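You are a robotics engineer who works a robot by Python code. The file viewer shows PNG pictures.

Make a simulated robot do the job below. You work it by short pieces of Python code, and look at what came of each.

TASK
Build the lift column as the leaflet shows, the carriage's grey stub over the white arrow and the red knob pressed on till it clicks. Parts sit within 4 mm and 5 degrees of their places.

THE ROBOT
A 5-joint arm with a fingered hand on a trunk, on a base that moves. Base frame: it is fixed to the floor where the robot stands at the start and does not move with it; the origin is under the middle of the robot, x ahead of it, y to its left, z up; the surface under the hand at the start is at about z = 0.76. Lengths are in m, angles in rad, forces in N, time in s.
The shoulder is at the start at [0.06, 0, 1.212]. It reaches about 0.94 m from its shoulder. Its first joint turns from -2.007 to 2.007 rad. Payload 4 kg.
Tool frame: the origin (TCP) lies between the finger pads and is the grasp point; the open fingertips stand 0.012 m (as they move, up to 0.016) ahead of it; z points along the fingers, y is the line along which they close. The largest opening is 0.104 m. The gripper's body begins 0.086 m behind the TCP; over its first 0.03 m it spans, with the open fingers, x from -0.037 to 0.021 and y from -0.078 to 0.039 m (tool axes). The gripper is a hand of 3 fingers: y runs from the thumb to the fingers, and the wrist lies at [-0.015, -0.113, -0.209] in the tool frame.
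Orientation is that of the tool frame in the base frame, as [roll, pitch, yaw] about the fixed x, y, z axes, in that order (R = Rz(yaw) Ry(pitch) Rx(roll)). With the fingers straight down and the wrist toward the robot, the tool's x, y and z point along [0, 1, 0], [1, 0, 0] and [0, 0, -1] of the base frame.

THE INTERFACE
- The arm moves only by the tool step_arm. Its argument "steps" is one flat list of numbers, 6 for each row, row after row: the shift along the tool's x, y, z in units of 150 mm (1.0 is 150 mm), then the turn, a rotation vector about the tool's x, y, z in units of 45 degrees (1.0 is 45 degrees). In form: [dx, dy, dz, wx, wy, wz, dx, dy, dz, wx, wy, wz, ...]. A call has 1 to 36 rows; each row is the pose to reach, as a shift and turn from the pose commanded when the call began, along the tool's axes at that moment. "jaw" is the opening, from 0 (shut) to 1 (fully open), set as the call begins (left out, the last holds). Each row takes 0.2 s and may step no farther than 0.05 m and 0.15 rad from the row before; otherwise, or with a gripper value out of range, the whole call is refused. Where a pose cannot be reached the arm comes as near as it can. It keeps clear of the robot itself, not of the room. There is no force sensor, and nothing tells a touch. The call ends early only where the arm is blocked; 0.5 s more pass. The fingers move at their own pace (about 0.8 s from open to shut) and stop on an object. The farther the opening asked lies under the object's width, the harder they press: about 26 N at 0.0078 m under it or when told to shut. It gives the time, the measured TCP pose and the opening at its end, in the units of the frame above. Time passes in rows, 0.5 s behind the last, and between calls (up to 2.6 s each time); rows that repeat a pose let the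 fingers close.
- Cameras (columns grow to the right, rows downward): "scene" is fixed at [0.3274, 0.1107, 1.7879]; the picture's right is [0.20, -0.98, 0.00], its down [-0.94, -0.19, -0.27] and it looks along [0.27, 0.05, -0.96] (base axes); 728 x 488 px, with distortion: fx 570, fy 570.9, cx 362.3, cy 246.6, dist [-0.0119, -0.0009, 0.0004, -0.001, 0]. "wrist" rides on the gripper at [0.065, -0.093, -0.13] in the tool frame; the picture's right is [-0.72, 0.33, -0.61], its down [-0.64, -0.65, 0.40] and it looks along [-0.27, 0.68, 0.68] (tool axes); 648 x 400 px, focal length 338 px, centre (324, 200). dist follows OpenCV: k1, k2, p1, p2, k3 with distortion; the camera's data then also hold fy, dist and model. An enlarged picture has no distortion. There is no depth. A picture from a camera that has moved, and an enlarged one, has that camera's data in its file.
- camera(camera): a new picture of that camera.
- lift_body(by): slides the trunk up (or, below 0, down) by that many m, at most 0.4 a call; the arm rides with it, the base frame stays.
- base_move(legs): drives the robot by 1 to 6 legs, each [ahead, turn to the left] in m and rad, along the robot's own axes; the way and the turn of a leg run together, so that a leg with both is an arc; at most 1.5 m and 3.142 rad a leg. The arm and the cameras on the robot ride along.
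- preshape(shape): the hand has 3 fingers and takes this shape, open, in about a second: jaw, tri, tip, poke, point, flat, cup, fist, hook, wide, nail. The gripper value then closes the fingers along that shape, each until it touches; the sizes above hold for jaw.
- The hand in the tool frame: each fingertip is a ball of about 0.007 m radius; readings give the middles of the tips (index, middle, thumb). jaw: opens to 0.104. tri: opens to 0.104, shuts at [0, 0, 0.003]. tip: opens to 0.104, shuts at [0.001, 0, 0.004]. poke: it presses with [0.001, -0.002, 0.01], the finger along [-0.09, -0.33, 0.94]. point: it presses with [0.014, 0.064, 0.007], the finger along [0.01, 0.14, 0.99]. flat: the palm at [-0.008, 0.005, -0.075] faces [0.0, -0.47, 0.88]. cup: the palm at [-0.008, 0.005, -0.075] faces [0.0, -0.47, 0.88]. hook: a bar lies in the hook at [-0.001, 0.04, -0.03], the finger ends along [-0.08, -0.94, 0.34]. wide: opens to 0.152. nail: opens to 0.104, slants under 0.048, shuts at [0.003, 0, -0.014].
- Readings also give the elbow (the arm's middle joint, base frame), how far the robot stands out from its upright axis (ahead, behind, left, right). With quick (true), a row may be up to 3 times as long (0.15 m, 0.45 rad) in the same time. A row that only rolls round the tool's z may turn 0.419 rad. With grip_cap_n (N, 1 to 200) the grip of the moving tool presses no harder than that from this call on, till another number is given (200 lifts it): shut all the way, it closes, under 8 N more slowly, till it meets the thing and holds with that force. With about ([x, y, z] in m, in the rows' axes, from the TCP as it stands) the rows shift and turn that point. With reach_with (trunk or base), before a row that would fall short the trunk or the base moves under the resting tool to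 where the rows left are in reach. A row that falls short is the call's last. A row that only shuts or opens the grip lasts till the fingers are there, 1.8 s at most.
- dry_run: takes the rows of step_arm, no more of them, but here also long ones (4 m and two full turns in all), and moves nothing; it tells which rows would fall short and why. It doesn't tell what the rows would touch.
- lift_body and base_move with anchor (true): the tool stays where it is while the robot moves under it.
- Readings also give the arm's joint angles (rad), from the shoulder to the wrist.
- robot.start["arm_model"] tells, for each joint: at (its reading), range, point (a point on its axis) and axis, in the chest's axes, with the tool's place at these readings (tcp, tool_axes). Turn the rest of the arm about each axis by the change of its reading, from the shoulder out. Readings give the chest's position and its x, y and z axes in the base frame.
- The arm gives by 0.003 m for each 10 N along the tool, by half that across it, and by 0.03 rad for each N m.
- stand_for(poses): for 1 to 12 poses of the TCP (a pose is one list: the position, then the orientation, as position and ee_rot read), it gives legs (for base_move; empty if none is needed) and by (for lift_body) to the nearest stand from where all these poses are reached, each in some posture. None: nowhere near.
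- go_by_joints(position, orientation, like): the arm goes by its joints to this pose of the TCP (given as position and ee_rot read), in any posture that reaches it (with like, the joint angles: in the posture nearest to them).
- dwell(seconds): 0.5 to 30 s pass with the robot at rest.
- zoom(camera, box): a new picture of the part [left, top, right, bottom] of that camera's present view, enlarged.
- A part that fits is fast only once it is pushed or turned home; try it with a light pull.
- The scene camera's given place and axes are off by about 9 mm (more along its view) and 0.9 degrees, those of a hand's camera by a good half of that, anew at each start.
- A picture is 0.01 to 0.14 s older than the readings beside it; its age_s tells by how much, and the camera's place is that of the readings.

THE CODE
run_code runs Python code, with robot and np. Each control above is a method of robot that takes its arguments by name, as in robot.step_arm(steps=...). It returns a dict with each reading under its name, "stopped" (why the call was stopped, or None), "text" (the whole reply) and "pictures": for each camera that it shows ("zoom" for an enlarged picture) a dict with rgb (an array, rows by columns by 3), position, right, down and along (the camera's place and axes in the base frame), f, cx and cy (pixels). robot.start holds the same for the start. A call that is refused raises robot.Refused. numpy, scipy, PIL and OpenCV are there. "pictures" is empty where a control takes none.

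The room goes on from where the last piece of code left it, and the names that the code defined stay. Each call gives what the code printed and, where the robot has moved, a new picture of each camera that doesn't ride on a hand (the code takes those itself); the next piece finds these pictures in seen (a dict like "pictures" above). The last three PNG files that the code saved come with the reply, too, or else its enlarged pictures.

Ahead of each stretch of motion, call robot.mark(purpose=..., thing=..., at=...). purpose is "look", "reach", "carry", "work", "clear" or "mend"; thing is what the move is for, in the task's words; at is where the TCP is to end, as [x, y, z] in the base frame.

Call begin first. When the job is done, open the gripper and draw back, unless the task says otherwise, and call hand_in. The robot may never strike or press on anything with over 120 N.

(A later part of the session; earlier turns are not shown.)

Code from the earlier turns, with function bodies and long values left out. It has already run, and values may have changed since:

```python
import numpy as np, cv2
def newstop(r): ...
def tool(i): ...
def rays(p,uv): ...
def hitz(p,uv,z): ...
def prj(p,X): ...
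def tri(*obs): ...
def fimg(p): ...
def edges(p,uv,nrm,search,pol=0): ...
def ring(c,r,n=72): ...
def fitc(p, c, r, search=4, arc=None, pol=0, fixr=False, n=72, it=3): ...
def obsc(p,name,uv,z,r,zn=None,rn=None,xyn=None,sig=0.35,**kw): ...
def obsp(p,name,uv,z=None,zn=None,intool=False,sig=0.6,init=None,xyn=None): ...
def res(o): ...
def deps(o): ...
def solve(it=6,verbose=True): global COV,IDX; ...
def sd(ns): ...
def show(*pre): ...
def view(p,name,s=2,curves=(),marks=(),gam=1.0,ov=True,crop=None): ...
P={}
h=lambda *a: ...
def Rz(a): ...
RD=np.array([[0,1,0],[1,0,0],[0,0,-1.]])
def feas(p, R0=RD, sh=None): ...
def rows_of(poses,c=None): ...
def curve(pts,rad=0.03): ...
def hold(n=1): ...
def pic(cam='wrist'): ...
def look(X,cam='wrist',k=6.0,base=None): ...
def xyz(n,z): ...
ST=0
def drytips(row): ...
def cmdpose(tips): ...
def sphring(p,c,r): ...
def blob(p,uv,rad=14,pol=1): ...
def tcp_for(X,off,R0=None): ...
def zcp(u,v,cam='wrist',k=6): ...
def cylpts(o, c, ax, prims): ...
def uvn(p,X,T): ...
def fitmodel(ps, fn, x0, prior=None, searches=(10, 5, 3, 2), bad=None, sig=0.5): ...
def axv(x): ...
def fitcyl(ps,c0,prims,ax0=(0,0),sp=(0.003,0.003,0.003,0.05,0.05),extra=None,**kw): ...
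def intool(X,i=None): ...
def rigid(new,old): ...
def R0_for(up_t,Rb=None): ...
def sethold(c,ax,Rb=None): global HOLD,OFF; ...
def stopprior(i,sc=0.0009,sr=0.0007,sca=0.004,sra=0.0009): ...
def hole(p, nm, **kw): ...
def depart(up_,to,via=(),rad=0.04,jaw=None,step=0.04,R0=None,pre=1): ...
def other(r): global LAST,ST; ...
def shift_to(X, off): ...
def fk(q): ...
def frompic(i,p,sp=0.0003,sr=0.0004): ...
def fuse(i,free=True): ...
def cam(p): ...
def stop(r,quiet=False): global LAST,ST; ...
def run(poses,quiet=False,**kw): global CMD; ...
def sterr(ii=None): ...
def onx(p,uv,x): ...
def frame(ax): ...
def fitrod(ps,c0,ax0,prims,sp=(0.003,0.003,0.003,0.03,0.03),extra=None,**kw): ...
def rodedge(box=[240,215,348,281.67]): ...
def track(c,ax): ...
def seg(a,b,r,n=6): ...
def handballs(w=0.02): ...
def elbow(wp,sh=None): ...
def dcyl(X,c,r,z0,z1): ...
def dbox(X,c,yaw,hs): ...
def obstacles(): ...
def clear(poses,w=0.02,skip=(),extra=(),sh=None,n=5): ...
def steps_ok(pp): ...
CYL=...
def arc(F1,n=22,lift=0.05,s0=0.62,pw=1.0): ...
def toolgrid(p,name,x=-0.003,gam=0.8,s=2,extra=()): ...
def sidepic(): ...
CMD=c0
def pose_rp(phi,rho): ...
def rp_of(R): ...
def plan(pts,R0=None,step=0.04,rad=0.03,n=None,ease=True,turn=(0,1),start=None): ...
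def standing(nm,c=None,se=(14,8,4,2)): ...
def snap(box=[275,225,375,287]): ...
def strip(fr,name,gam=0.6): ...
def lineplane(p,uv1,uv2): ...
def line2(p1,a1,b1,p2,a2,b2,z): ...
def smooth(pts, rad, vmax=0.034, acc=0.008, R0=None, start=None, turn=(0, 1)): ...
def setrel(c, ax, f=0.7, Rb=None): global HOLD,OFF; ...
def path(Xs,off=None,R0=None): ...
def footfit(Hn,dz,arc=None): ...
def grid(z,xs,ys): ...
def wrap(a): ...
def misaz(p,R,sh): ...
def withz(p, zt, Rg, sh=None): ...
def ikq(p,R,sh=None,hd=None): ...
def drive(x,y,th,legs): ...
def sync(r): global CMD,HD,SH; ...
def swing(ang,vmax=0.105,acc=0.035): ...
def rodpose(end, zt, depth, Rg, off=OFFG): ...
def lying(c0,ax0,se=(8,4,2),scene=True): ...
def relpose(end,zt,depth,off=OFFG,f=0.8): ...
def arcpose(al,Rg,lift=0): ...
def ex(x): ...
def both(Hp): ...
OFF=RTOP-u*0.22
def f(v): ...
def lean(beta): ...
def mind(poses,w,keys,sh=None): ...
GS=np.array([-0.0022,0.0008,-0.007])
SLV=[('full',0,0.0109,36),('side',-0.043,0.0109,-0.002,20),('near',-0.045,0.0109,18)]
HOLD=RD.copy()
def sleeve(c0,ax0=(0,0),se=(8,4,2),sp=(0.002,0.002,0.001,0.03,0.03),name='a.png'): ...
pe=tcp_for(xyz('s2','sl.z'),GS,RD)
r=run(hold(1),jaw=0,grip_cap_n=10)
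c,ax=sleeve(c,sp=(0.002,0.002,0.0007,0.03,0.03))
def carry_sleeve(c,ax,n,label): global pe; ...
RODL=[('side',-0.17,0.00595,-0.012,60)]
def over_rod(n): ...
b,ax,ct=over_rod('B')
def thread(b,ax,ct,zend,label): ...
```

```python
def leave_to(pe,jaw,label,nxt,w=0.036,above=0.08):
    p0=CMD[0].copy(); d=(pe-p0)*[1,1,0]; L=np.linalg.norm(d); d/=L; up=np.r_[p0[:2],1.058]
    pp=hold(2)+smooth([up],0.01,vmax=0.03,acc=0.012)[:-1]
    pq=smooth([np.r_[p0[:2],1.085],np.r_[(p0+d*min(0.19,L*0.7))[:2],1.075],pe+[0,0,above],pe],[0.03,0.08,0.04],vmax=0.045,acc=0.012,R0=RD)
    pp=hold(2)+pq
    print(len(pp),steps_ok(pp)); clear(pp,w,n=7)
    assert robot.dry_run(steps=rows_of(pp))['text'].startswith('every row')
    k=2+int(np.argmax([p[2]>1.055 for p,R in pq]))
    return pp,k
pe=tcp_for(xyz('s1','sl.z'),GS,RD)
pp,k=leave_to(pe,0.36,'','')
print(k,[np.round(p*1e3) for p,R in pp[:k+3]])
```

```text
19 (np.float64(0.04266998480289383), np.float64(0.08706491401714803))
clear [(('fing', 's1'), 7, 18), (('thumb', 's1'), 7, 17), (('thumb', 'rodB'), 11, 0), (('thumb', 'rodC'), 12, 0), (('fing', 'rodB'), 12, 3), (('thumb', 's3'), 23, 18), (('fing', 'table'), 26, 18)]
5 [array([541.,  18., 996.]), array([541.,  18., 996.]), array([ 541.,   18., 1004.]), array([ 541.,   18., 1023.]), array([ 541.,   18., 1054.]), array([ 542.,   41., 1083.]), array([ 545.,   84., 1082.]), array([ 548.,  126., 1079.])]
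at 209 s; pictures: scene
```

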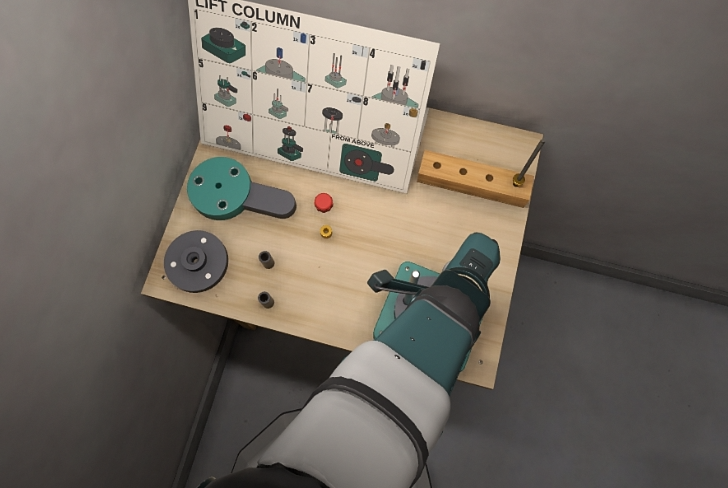

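```python
def release_up(label,jaw=0.36):
    p0=CMD[0].copy(); up=np.r_[p0[:2],1.062]
    robot.mark(purpose='clear',thing=label,at=[float(x) for x in up])
    return run(hold(2)+smooth([up],0.01,vmax=0.035,acc=0.014),jaw=jaw)
def reach(pe,label,w=0.038,above=0.08,R0=RD,jaw=None):
    p0=CMD[0].copy(); d=(pe-p0)*[1,1,0]; L=np.linalg.norm(d); d/=L
    far=max((xyz('H'+n,0)-p0)[:2]@d[:2] for n in 'ABC')+0.07
    pp=smooth([np.r_[(p0+d*0.02)[:2],1.07],np.r_[(p0+d*min(far+0.04,L*0.8))[:2],1.07],pe+[0,0,above],pe],[0.02,0.08,0.04],vmax=0.045,acc=0.012,R0=R0,turn=(0.1,0.8))
    print(len(pp),steps_ok(pp)); clear(pp,w,n=7)
    assert robot.dry_run(steps=rows_of(pp))['text'].startswith('every row')
    robot.mark(purpose='reach',thing=label,at=[float(x) for x in pe])
    return run(pp) if jaw is None else run(pp,jaw=jaw)
def seated(n,name='c.png'):
    t=xyz('H'+n,P['disk.z']+0.045); w=look(t+[0,0,-0.02],'wrist',6)
    c,ax,cv=fitcyl([w],t,[('near',0,0.0109,20)]+SLV[1:],sp=(0.0005,0.0005,0.01,0.002,0.002),searches=(8,4,2)); print('seat',n,(c-t)*1e3); view(w,name,2,curves=cv,gam=0.6); return c[2]-t[2]
r=release_up('the first black sleeve, on its rod'); dz=seated('B')
if abs(dz)<0.004:
    r=reach(tcp_for(xyz('s1','sl.z'),GS,RD),'the second black sleeve'); c,ax=sleeve(xyz('s1','sl.z'),sp=(0.002,0.002,0.0007,0.003,0.003))
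```

```text
st 112 t 211.5 pos [0.541  0.0191 1.0616] err mm [ 0.2  0.8 -0.4] rot mrad [ 1.5 -1.6 -1.1] w 0.039 stopped None
fit: n 78 inl 68 rms px 0.33 sd [0.0719 0.1251 0.434  0.7622 0.7693]
seat B [0.4727 0.627  3.2332]
15 (np.float64(0.042564806460354626), np.float64(0.08718394955872988))
clear [(('fing', 's1'), 8, 13), (('thumb', 's1'), 8, 13), (('thumb', 's3'), 22, 14), (('fing', 'rodB'), 24, 0), (('thumb', 'rodA'), 24, 2), (('fing', 'table'), 26, 14), (('thumb', 'table'), 27, 14)]
st 113 t 214.9 pos [0.5622 0.3477 0.7984] err mm [ 0.2 -0.2 -0.5] rot mrad [-1.7  0.9  1.5] w 0.039 stopped None
fit: n 87 inl 74 rms px 0.34 sd [0.0779 0.0413 0.0972 0.8852 0.8005]
sleeve top [0.5639 0.3454 0.8062] [-0.005  -0.0007  1.    ] tool [-2.5764  1.1591 -7.8208]
at 215 s; pictures: scene, c.png, a.png
```

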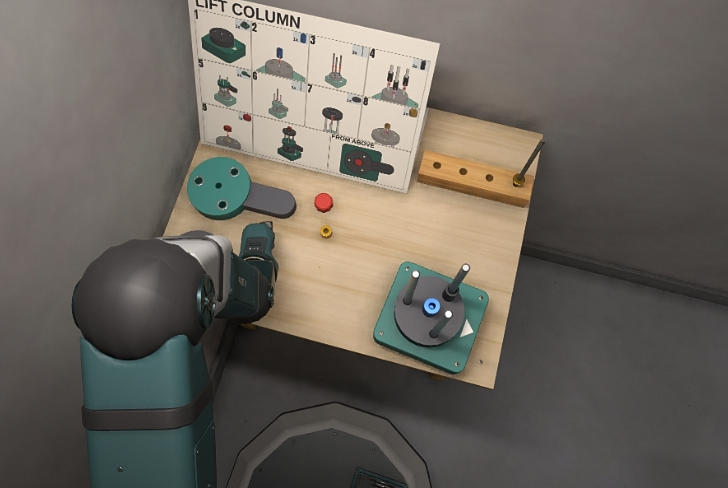

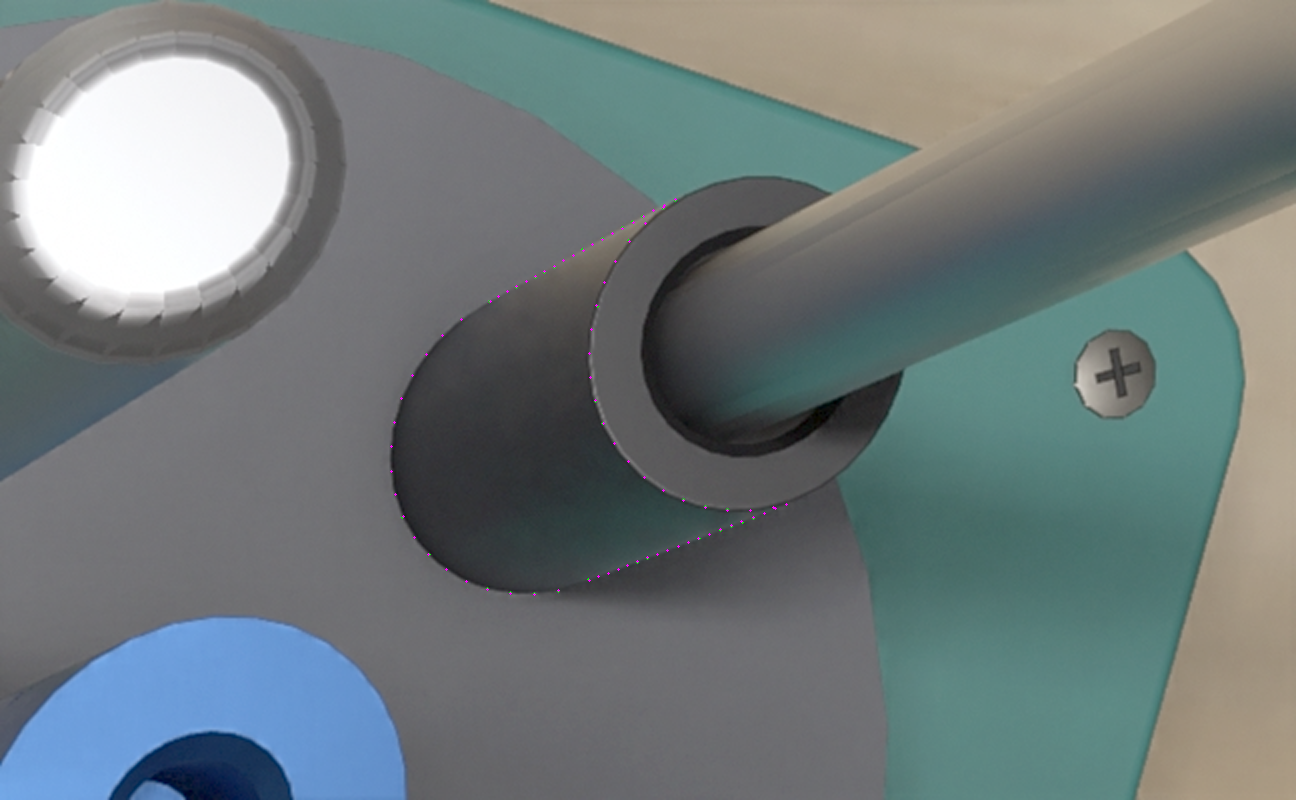

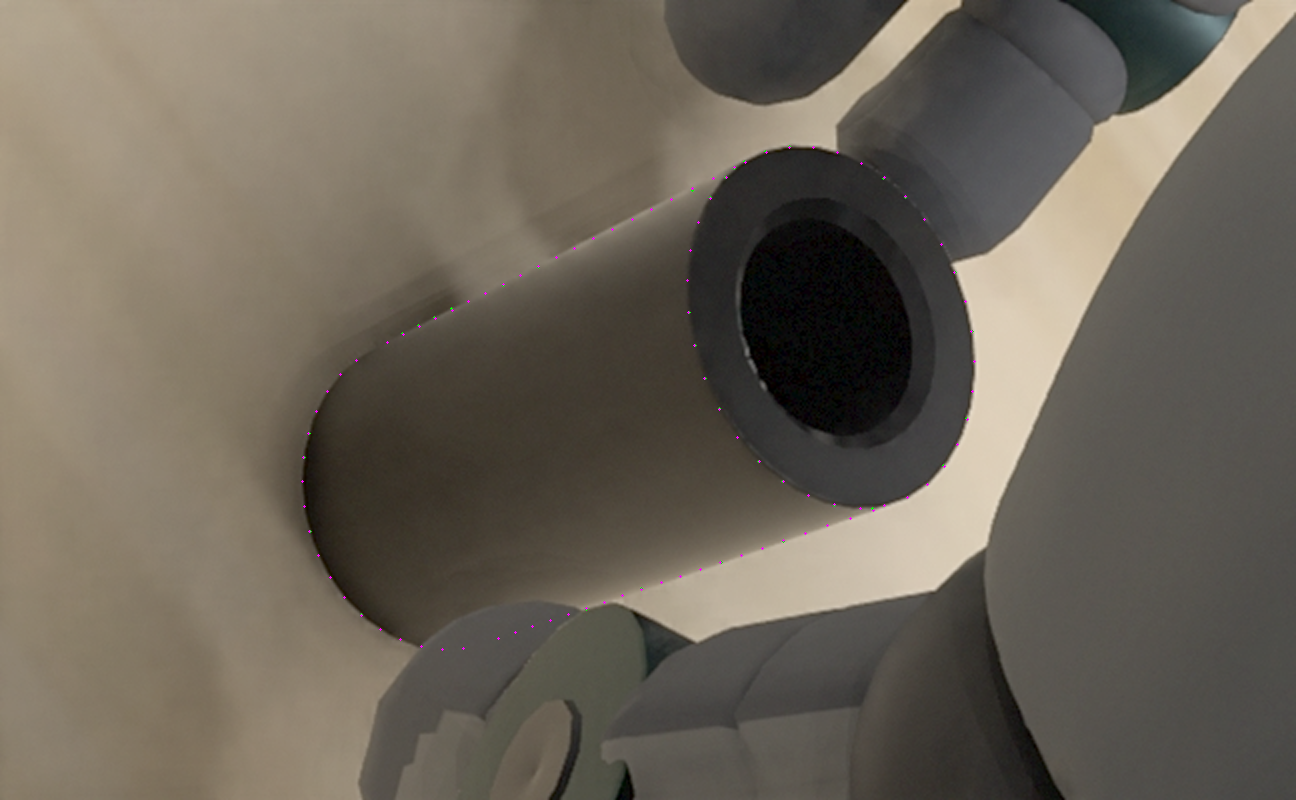

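```python
SLV=[('full',0,0.01095,36),('side',-0.043,0.01097,-0.002,20),('near',-0.045,0.01095,18)]
r=run(hold(1),jaw=0); print(r['fingertips'])
c,ax=sleeve(c,sp=(0.002,0.002,0.0007,0.03,0.03))
assert 0.012<r['width']<0.022 and ax[2]>0.997
CYL.pop('s1'); carry_sleeve(c,ax,'A','the second black sleeve onto its rod')
b,ax,ct=over_rod('A')
```

```text
st 114 t 216.4 pos [0.5622 0.3481 0.7987] err mm [ 0.2  0.2 -0.2] rot mrad [-1.3 -0.3  1.2] w 0.0143 stopped None
[[0.0058, 0.0113, 0.0051], [-0.0108, 0.0134, 0.0042], [-0.0001, -0.0201, 0.0026]]
fit: n 51 inl 28 rms px 0.43 sd [0.1467 0.0628 0.1863 1.6655 1.2106]
sleeve top [0.5627 0.3467 0.8072] [-0.0024  0.0155  0.9999] tool [-1.4065  0.1538 -8.4622]
OFF [-2.0181  0.2013 36.5955] up [ 0.0148  0.0007 -0.9999]
15 (np.float64(0.04225082089889429), np.float64(0.09274357166029426))
clear [(('sleeve', 'rodA'), 37, 9), (('sleeve', 's3'), 53, 0), (('sleeve', 'table'), 54, 0), (('fing', 'rodA'), 56, 9), (('thumb', 's3'), 57, 0)]
st 115 t 219.9 pos [0.5207 0.0855 1.0749] err mm [ 0.7  0.4 -1.1] rot mrad [ 1.3  1.  -1. ] w 0.0144 stopped None
[[0.0054, 0.0121, 0.0041], [-0.0114, 0.0116, 0.004], [-0.0005, -0.0174, 0.0024]] [1.791, 0.202, 0.0, 2.262, 0.0, 0.031, 0.026]
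fit: n 52 inl 34 rms px 0.43 sd [0.0999 0.1381 0.1939 1.4169 1.7047]
sleeve top [0.5201 0.0844 1.0826] [ 0.0316 -0.0006  0.9995] tool [-1.143  -0.077  -7.7545]
fit: n 211 inl 206 rms px 0.29 sd [0.0961 0.1441 0.1    0.853  1.2782]
rod top [0.5199 0.0841 1.0344] [0.2569 0.4673 0.    ] sleeve bottom - rod top [-1.1919  0.272   3.2688]
at 220 s; pictures: scene, a.png, b.png
```

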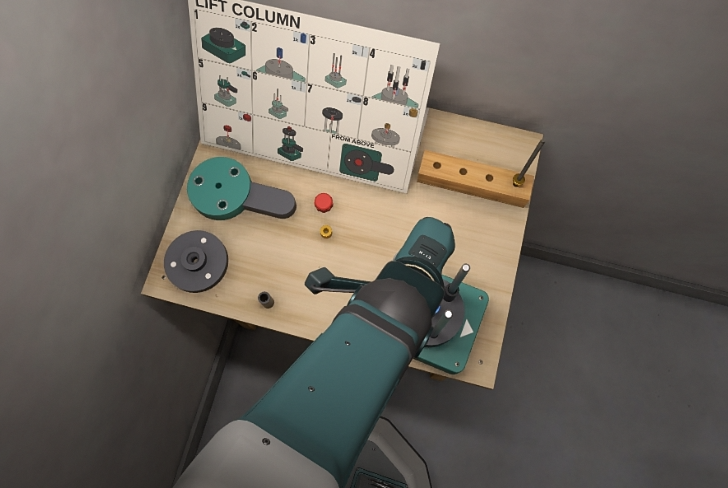

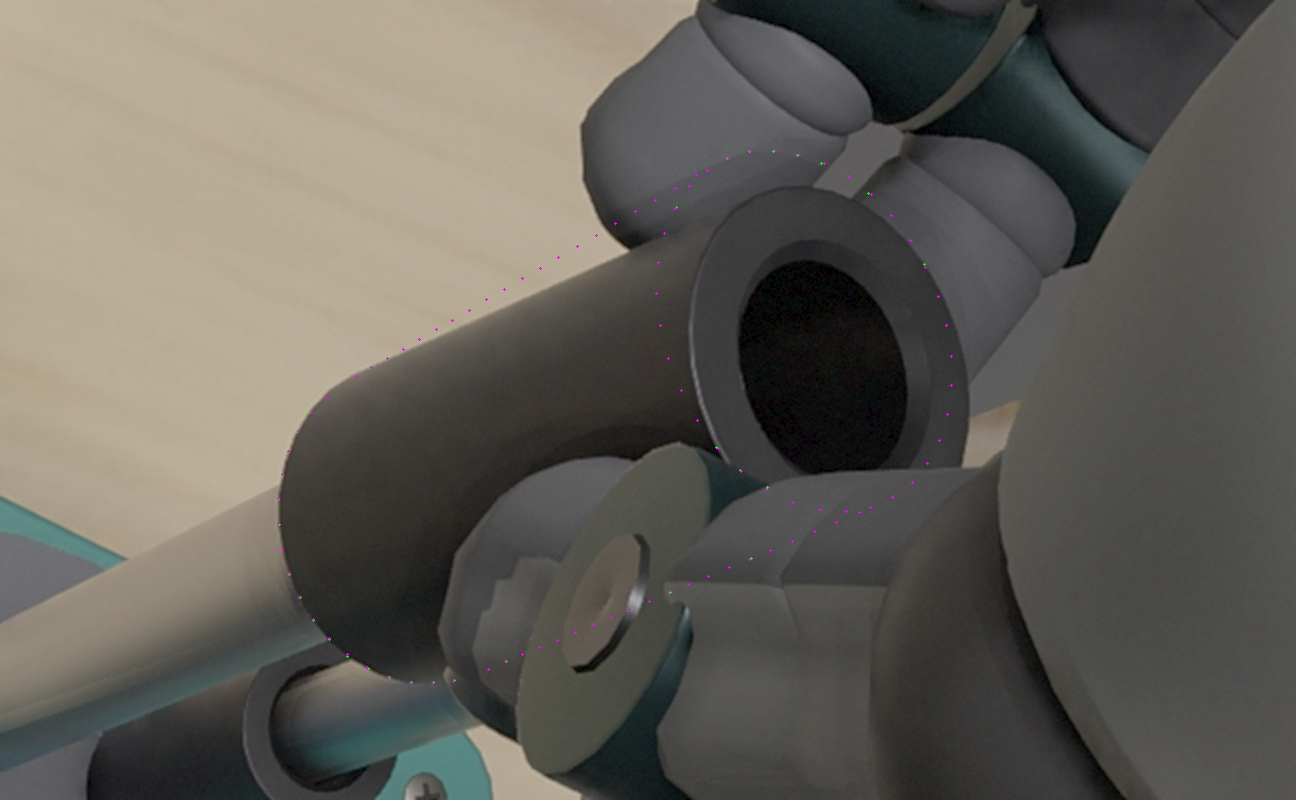

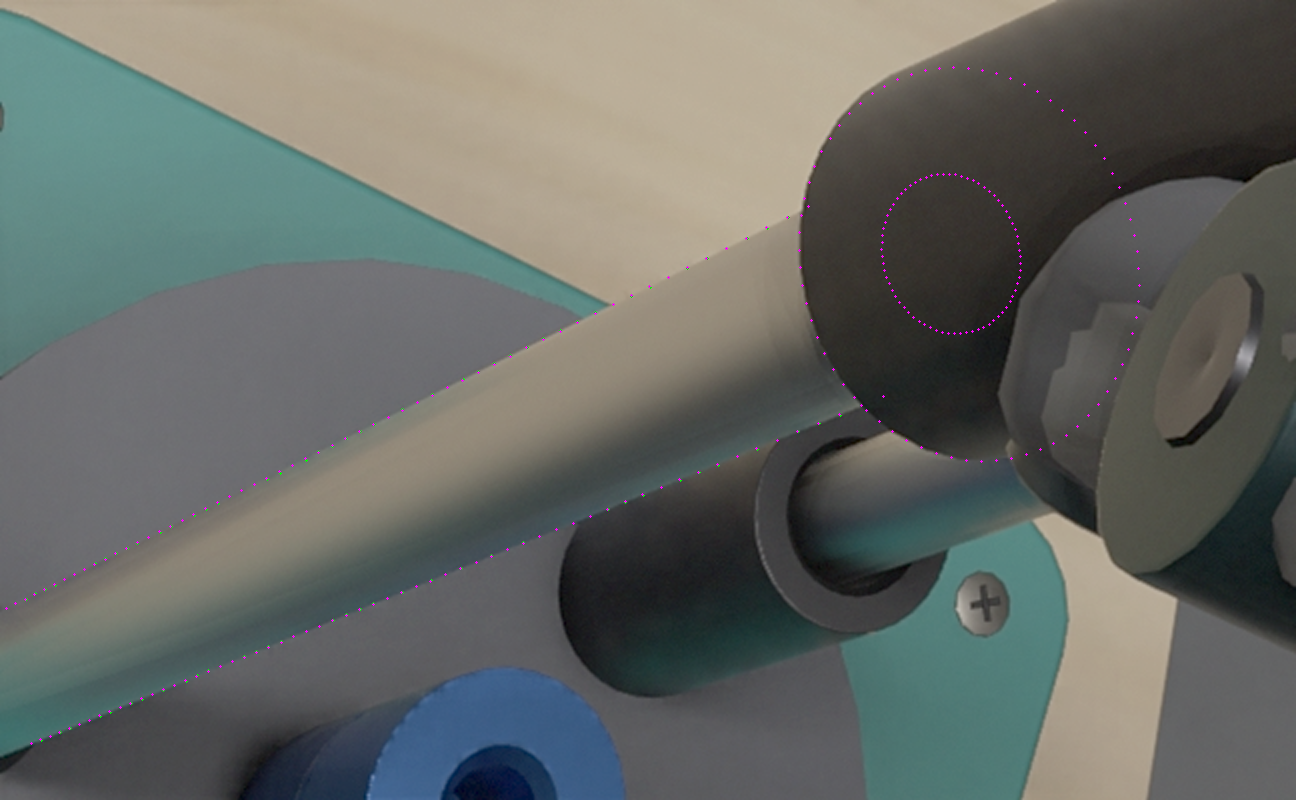

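```python
import io,contextlib
def quiet(f,*a,**k):
    with contextlib.redirect_stdout(io.StringIO()): return f(*a,**k)
def multifit(ps,c0,prims,ax0,sp,starts,bad=None,se=(10,5,3,2)):
    best=None
    for dc,da in starts:
        x0=np.r_[c0,ax0]; fn=lambda x,p:cylpts(cam(p)[0],x[:3],axv(x),prims)
        x=quiet(fitmodel,ps,fn,x0+np.r_[dc,da],lambda x:(x-x0)/np.array(sp),searches=se,bad=bad)
        n=sum(len(p['ov'][0]) for p in ps)
        if best is None or n>best[0]: best=(n,x)
    x=fitmodel(ps,fn,best[1],lambda x:(x-x0)/np.array(sp),searches=(3,2),bad=bad)
    return x[:3],axv(x),[fn(x,p)[0] for p in ps]
def sleeve(c0,ax0=(0,0),sp=(0.003,0.003,0.001,0.06,0.06),name='a.png',se=None):
    w=look(np.array(c0)+[0,0,-0.018],'wrist',4)
    st=[((dx,dy,0),(dx/0.045,dy/0.045)) for dx in (0,-0.002,0.002) for dy in (0,-0.002,0.002)]
    c,ax,cv=multifit([w],c0,SLV,ax0,sp,st); print('sleeve top',c,ax,'tool',intool(c)*1e3,'up in tool',tool(ST)[1].T@ax); view(w,name,2,curves=cv,gam=0.6); return c,ax
o,R=tool(ST); c,ax=sleeve(o+R@np.array([-0.002,-0.0015,-0.0082]),sp=(0.003,0.003,0.0006,0.06,0.06))
b=c-ax*0.045; print((b-ct)*1e3)
```

```text
fit: n 77 inl 68 rms px 0.36 sd [0.0596 0.0812 0.1088 0.8894 1.039 ]
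sleeve top [0.5184 0.0822 1.0823] [-0.013  -0.0514  0.9986] tool [-3.8166 -0.912  -7.4784] up in tool [-0.037   0.0062 -0.9993]
[-0.9457  0.3852  2.9925]
at 220 s; pictures: a.png
```

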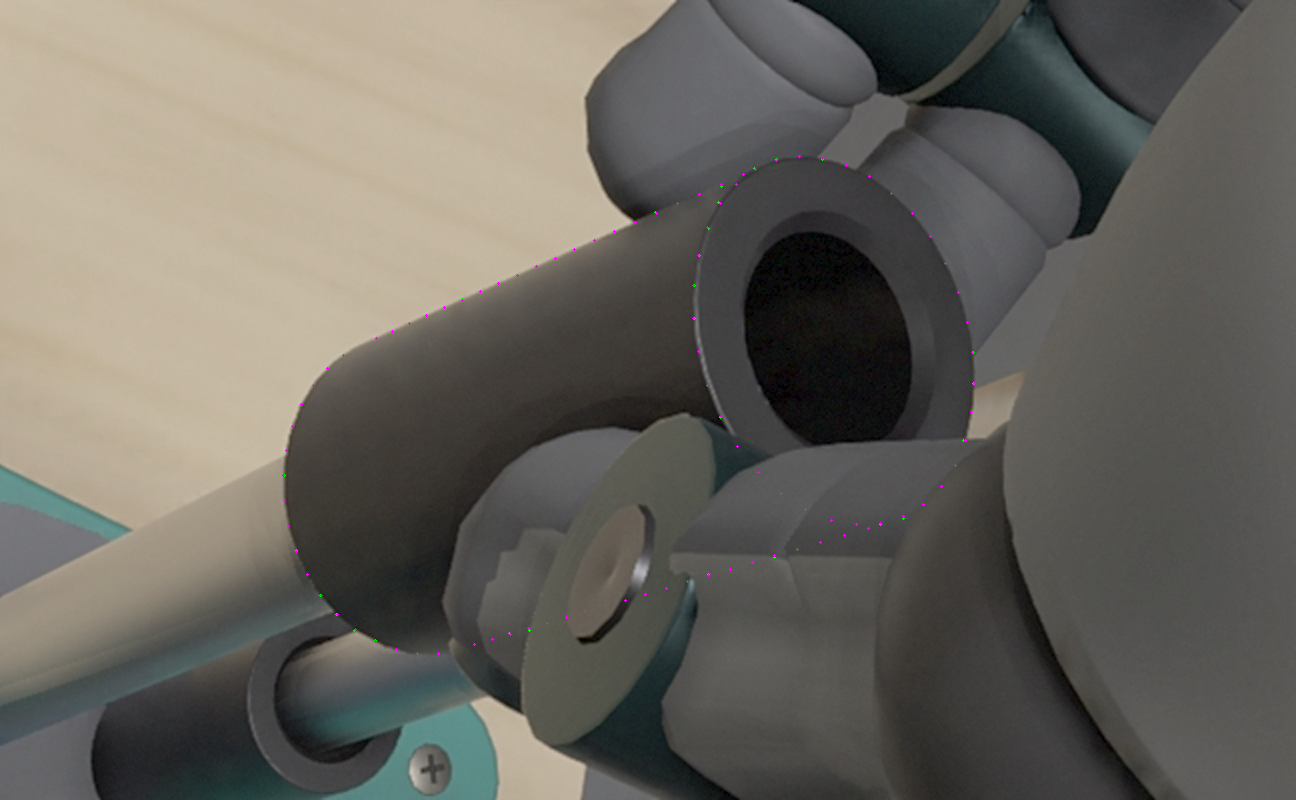

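```python
ok=thread(b,ax,ct,0.986,'the second black sleeve down its rod')
```

```text
OFF [-1.7659 -0.9295 38.1619] up [-0.0375  0.007  -0.9993]
st 116 t 221.2 pos [0.5222 0.0869 1.0635] err mm [ 0.7 -0.  -0. ] rot mrad [ 1.4 -0.2 -0.9] w 0.0137 stopped None
fit: n 73 inl 62 rms px 0.31 sd [0.0885 0.1053 0.1318 1.2674 1.2779]
sleeve top [0.5206 0.0833 1.0703] [-0.0014 -0.0036  1.    ] tool [-4.2282 -0.3885 -6.6518] up in tool [-0.0399  0.0066 -0.9992]
st 117 t 222.9 pos [0.5216 0.086  0.9859] err mm [ 0.2 -1.  -0.1] rot mrad [ 0.9  1.3 -1.7] w 0.0137 stopped None
[[0.0054, 0.0121, 0.0041], [-0.0114, 0.0116, 0.004], [0.0005, -0.0168, 0.0032]]
at 223 s; pictures: scene, a.png, b.png
```

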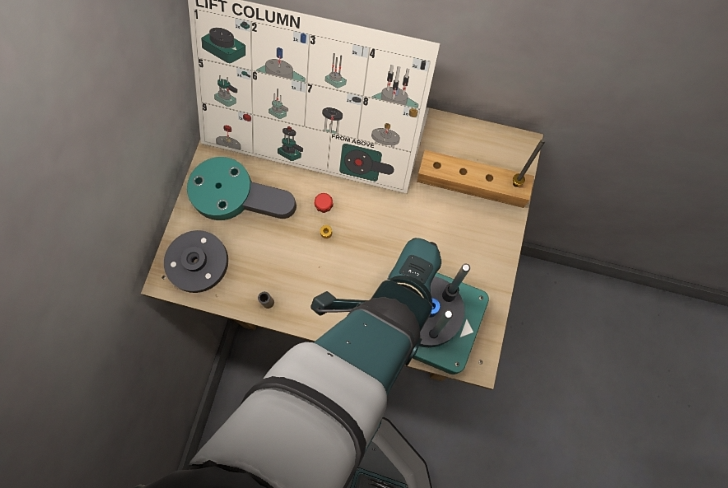

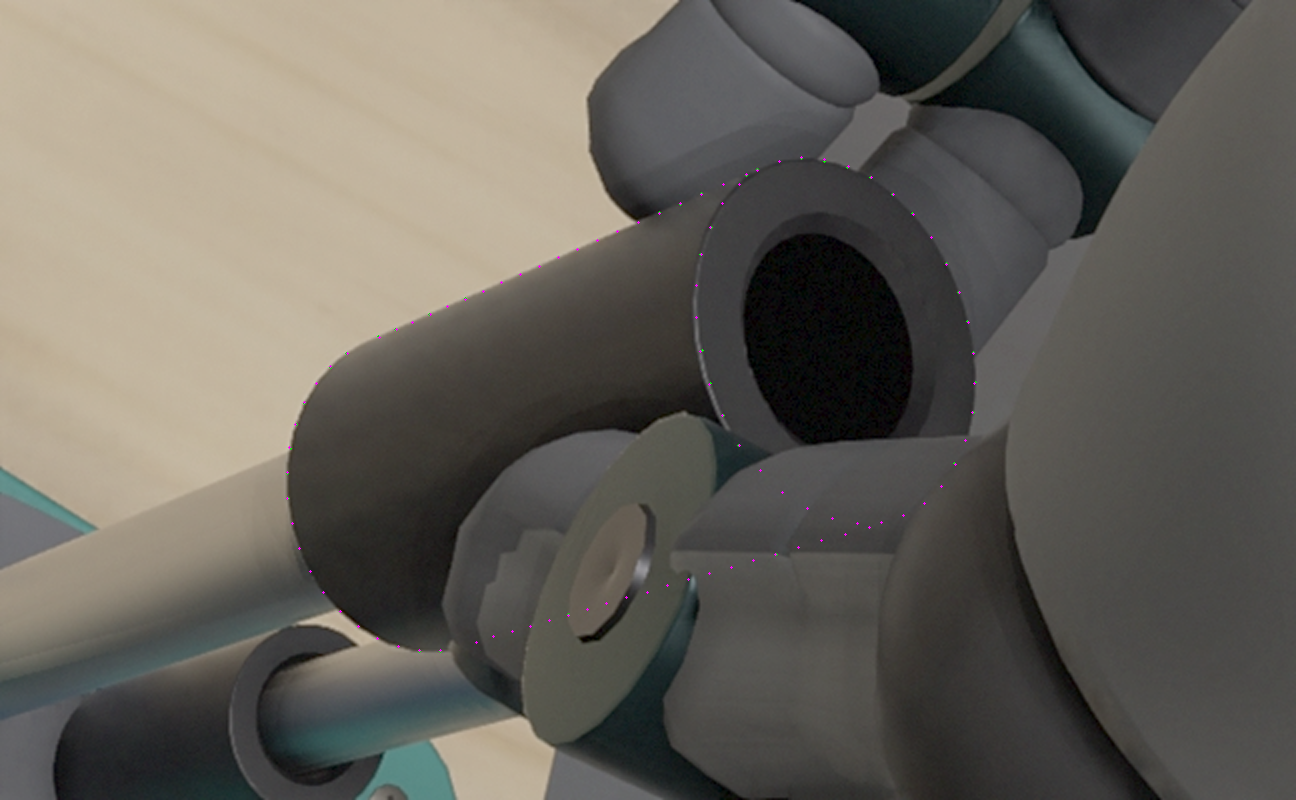

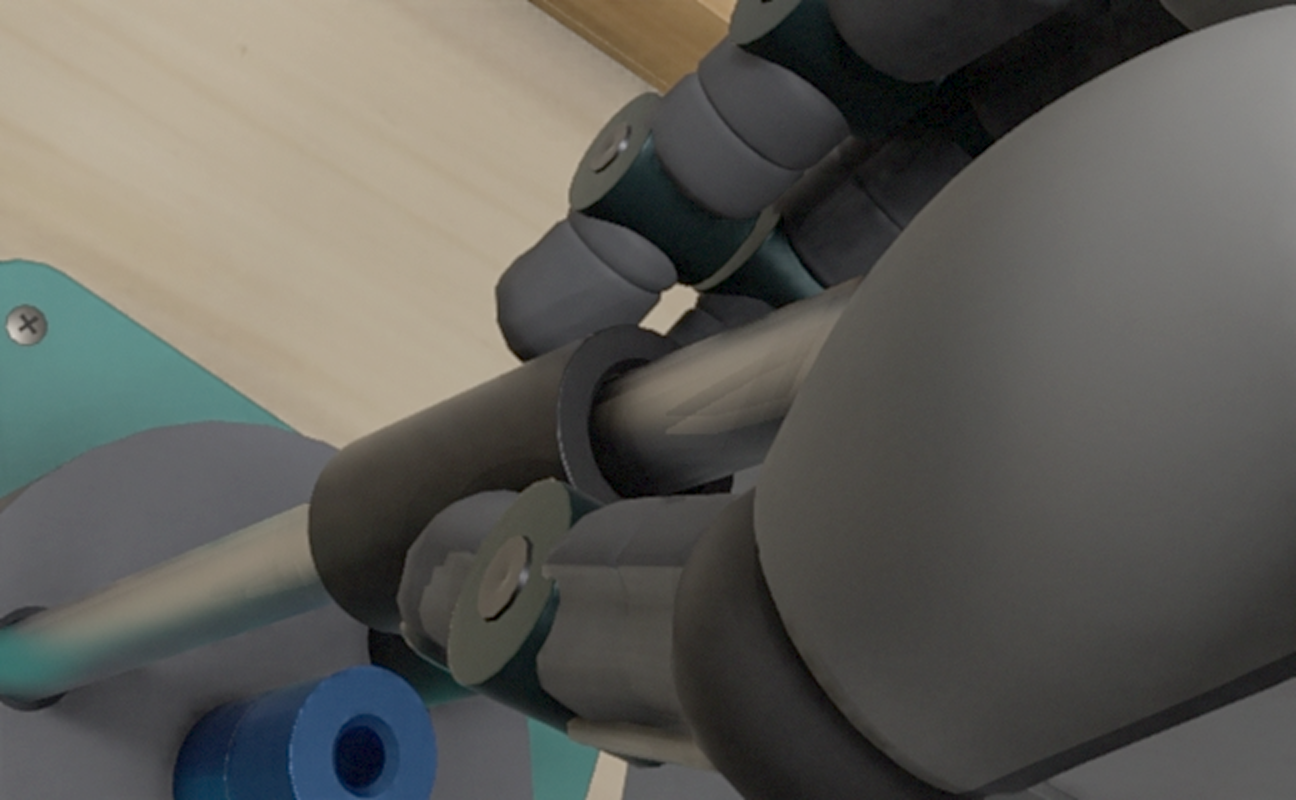

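```python
GS=np.array([-0.0016,0.0008,-0.007])
r=release_up('the second black sleeve, on its rod'); dz=seated('A')
if abs(dz)<0.004:
    r=reach(tcp_for(xyz('s3','sl.z'),GS,RD),'the third black sleeve'); c,ax=sleeve(xyz('s3','sl.z'),sp=(0.002,0.002,0.0007,0.003,0.003))
```

```text
st 118 t 225.6 pos [0.5219 0.0866 1.0613] err mm [ 0.5 -0.3 -0.7] rot mrad [ 1.   0.2 -1.8] w 0.0355 stopped None
fit: n 77 inl 65 rms px 0.35 sd [0.0868 0.121  0.4386 0.6941 0.8346]
seat A [1.1683 0.0126 0.2882]
13 (np.float64(0.0436577090637706), np.float64(0.08040054830989797))
clear [(('fing', 's3'), 7, 11), (('thumb', 's3'), 8, 11), (('fing', 'rodA'), 24, 0), (('fing', 'table'), 26, 12), (('thumb', 'table'), 27, 12), (('thumb', 'rodA'), 28, 0), (('fing', 'rodB'), 52, 0)]
st 119 t 228.7 pos [0.4898 0.3318 0.799 ] err mm [0.2 0.1 0. ] rot mrad [ 1.8  1.2 -2. ] w 0.0354 stopped None
fit: n 84 inl 69 rms px 0.36 sd [0.0802 0.0427 0.0966 0.9771 0.8088]
sleeve top [0.4918 0.3291 0.8061] [-0.0032 -0.0016  1.    ] tool [-2.9731  1.4842 -7.1094] up in tool [ 0.0011 -0.0042 -1.    ]
at 229 s; pictures: scene, c.png, a.png
```

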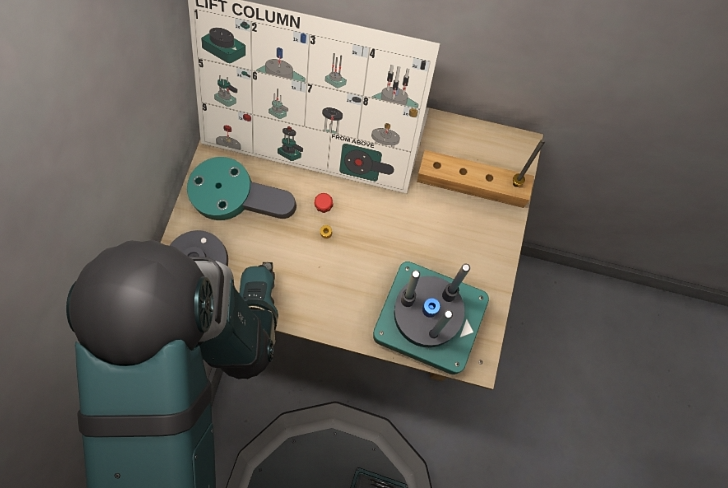

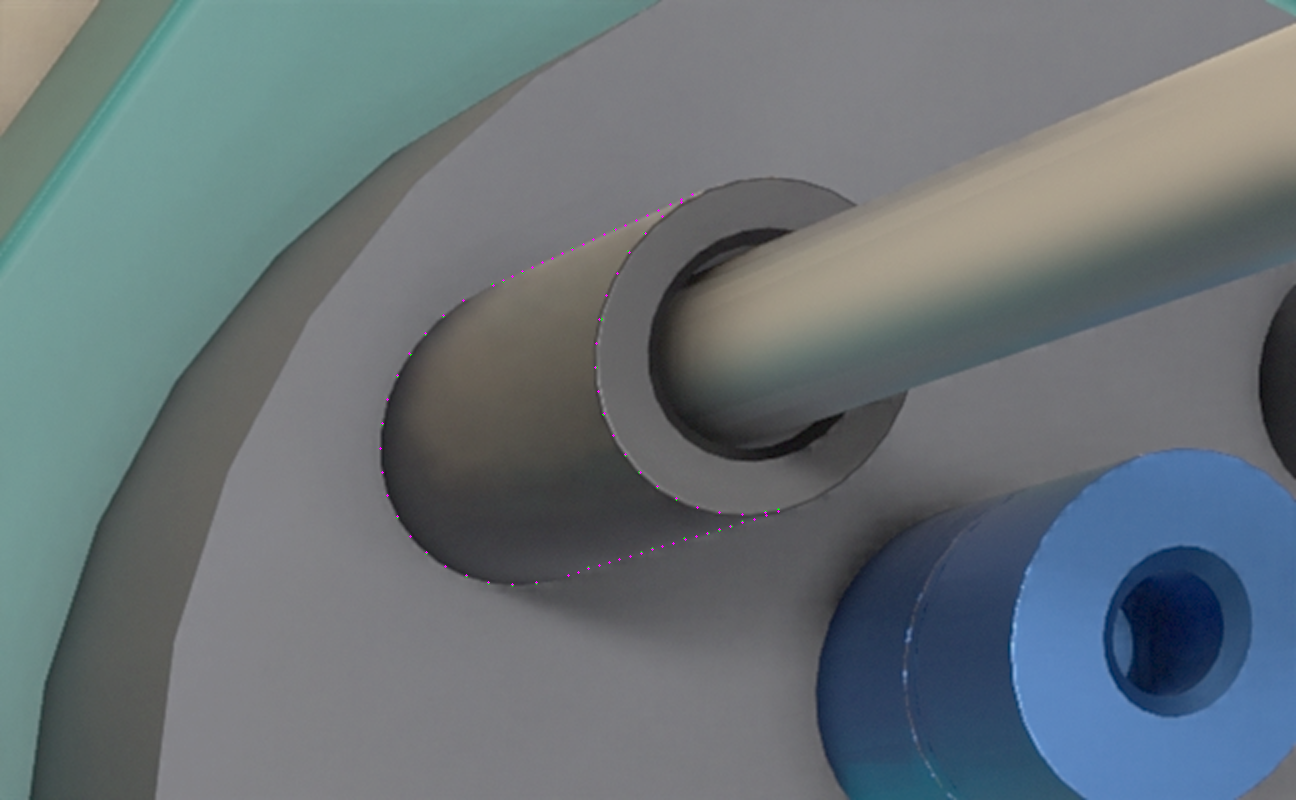

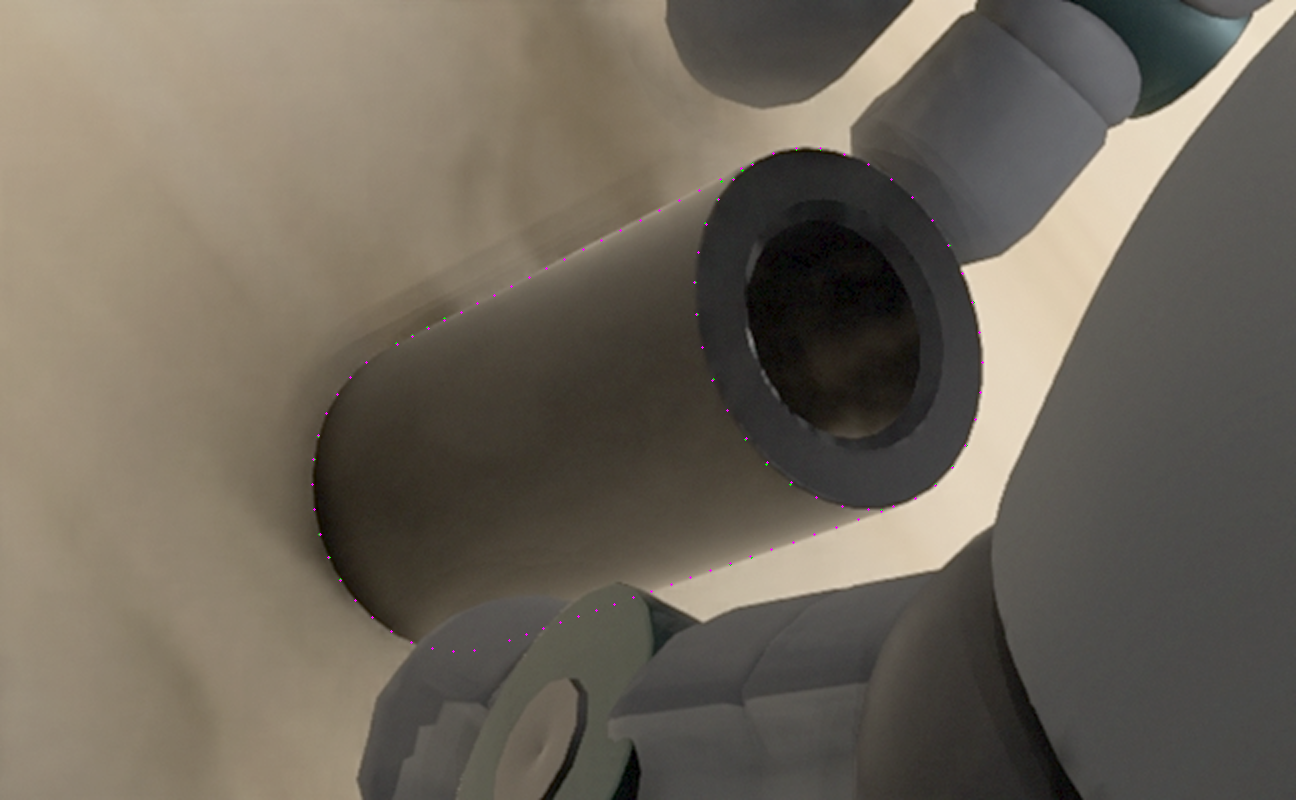

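```python
p=CMD[0]+CMD[1]@np.array([-0.0012,0.0005,0]); R=feas(p,CMD[1])
r=run([(p,R),(p,R)],jaw=0); print(r['fingertips'])
c,ax=sleeve(c,sp=(0.003,0.003,0.0007,0.06,0.06))
assert 0.012<r['width']<0.022 and ax[2]>0.997
CYL.pop('s3'); carry_sleeve(c,ax,'C','the third black sleeve onto its rod')
b,ax,ct=over_rod('C')
```

```text
st 120 t 229.6 pos [0.4899 0.3312 0.7987] err mm [-0.4  0.7 -0.3] rot mrad [ 1.   1.  -0.2] w 0.0136 stopped None
[[0.0062, 0.0151, 0.0053], [-0.0116, 0.0147, 0.0043], [0.0005, -0.017, 0.0047]]
fit: n 77 inl 63 rms px 0.41 sd [0.1065 0.0462 0.1288 1.2001 0.924 ]
sleeve top [0.491  0.3293 0.8059] [-0.0001 -0.      1.    ] tool [-2.1218  0.6581 -7.1892] up in tool [ 0.0012 -0.0009 -1.    ]
OFF [-1.9269  0.6189 37.894 ] up [ 0.0008 -0.0006 -1.    ]
16 (np.float64(0.041399989925822035), np.float64(0.09976376777860514))
clear [(('sleeve', 'rodC'), 36, 10), (('sleeve', 'rodA'), 38, 10), (('sleeve', 'table'), 51, 0), (('fing', 'rodA'), 53, 10), (('fing', 'rodC'), 55, 10)]
st 121 t 233.2 pos [0.4738 0.0336 1.0776] err mm [ 0.5 -0.9  0.3] rot mrad [ 2.6  2.2 -1.9] w 0.0106 stopped None
[[0.007, 0.0127, 0.0041], [-0.0109, 0.014, 0.0044], [-0.0006, -0.0141, 0.0025]] [1.934, 0.145, 0.0, 2.33, 0.0, 0.024, 0.002]
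fit: n 81 inl 60 rms px 0.45 sd [0.0561 0.0972 0.12   1.0148 1.2555]
sleeve top [0.4737 0.0312 1.0852] [ 0.02   -0.0025  0.9998] tool [-2.215   1.0219 -7.6217] up in tool [ 0.0095  0.015  -0.9998]
fit: n 218 inl 217 rms px 0.20 sd [0.0677 0.1379 0.1    0.6377 1.2992]
rod top [0.4732 0.0327 1.0344] [0.3159 0.14   0.    ] sleeve bottom - rod top [-0.4335 -1.4112  5.8442]
at 233 s; pictures: scene, a.png, b.png
```

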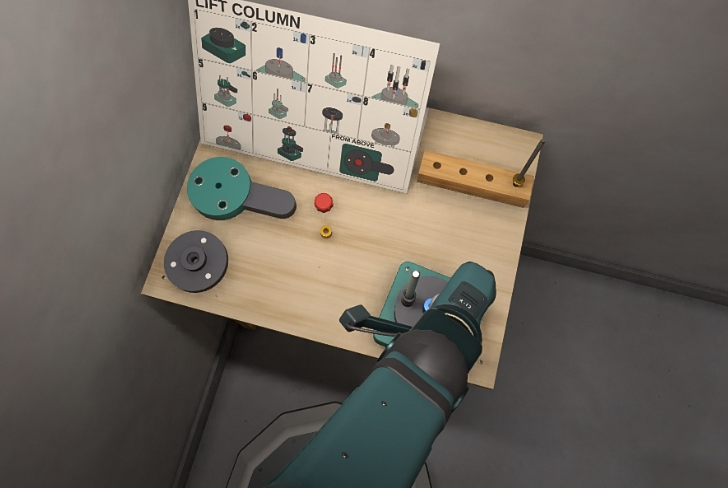

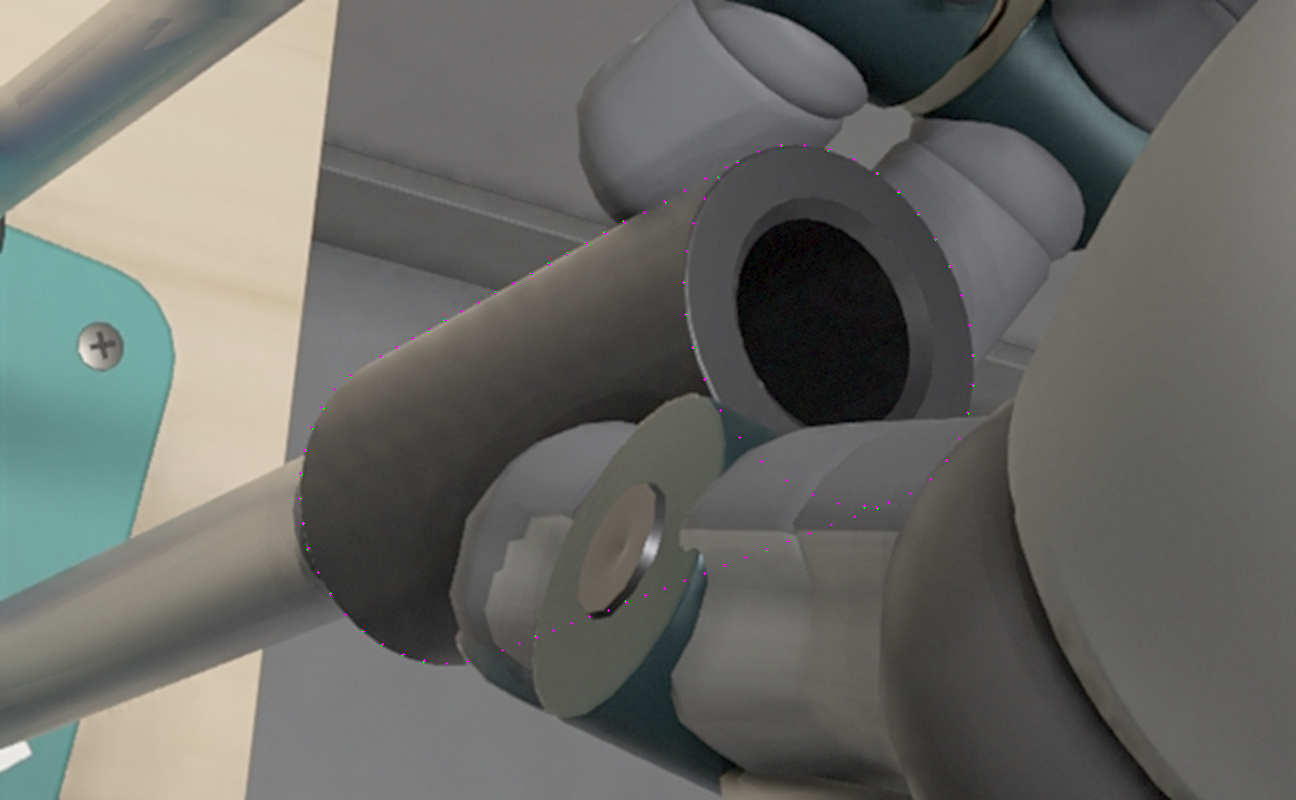

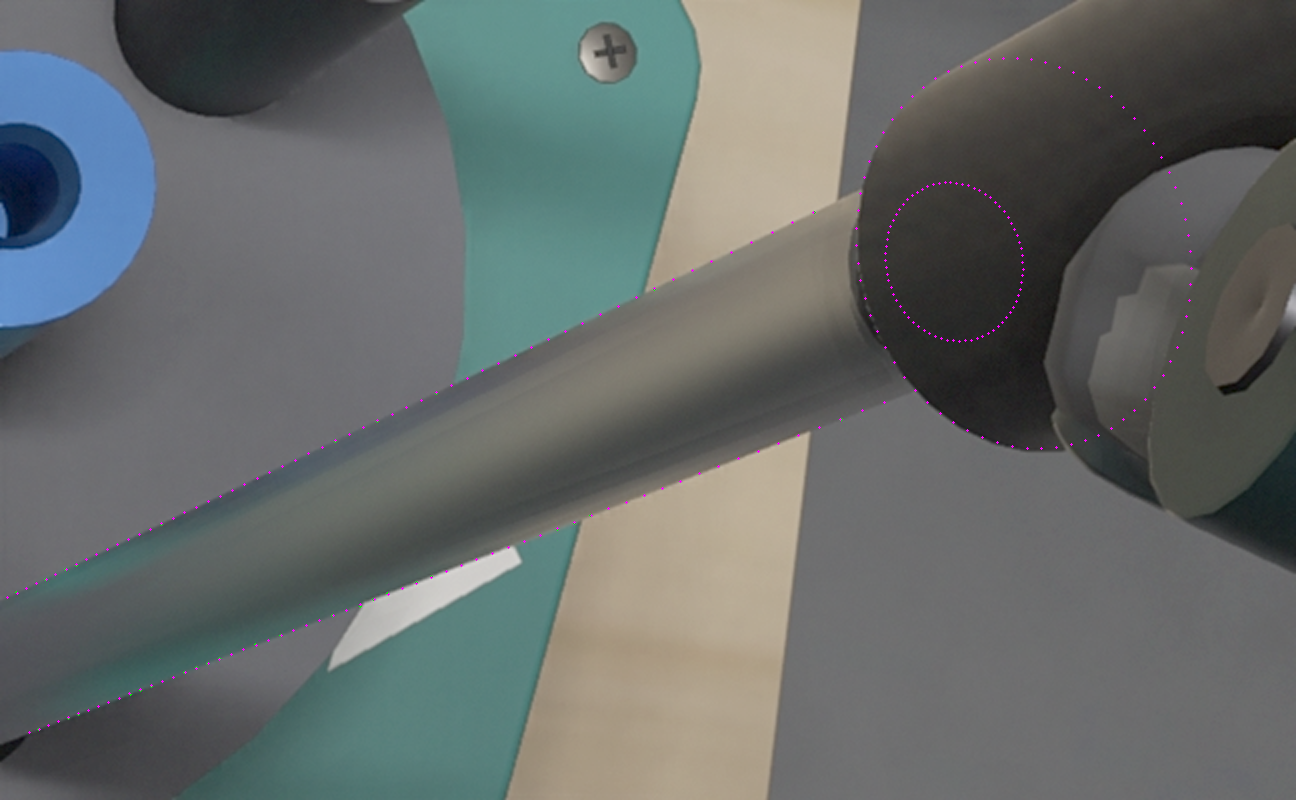

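```python
ok=thread(b,ax,ct,0.986,'the third black sleeve down its rod')
```

```text
OFF [-2.9151  0.8145 37.1776] up [ 0.0087  0.0168 -0.9998]
st 122 t 234.7 pos [0.4735 0.0352 1.0621] err mm [ 0.2 -0.4 -0.5] rot mrad [-0.1  0.6  0.1] w 0.0106 stopped None
fit: n 83 inl 64 rms px 0.44 sd [0.0571 0.0963 0.1177 0.9915 1.1601]
sleeve top [0.4732 0.0326 1.0696] [-0.0007  0.0017  1.    ] tool [-2.3074  1.1583 -7.4651] up in tool [ 0.0095  0.015  -0.9998]
st 123 t 236.2 pos [0.4741 0.036  0.9851] err mm [ 0.8  0.4 -0.9] rot mrad [0.8 1.1 1. ] w 0.0105 stopped None
[[0.007, 0.0127, 0.0041], [-0.0109, 0.014, 0.0044], [-0.0006, -0.0141, 0.0025]]
at 236 s; pictures: scene, a.png, b.png
```

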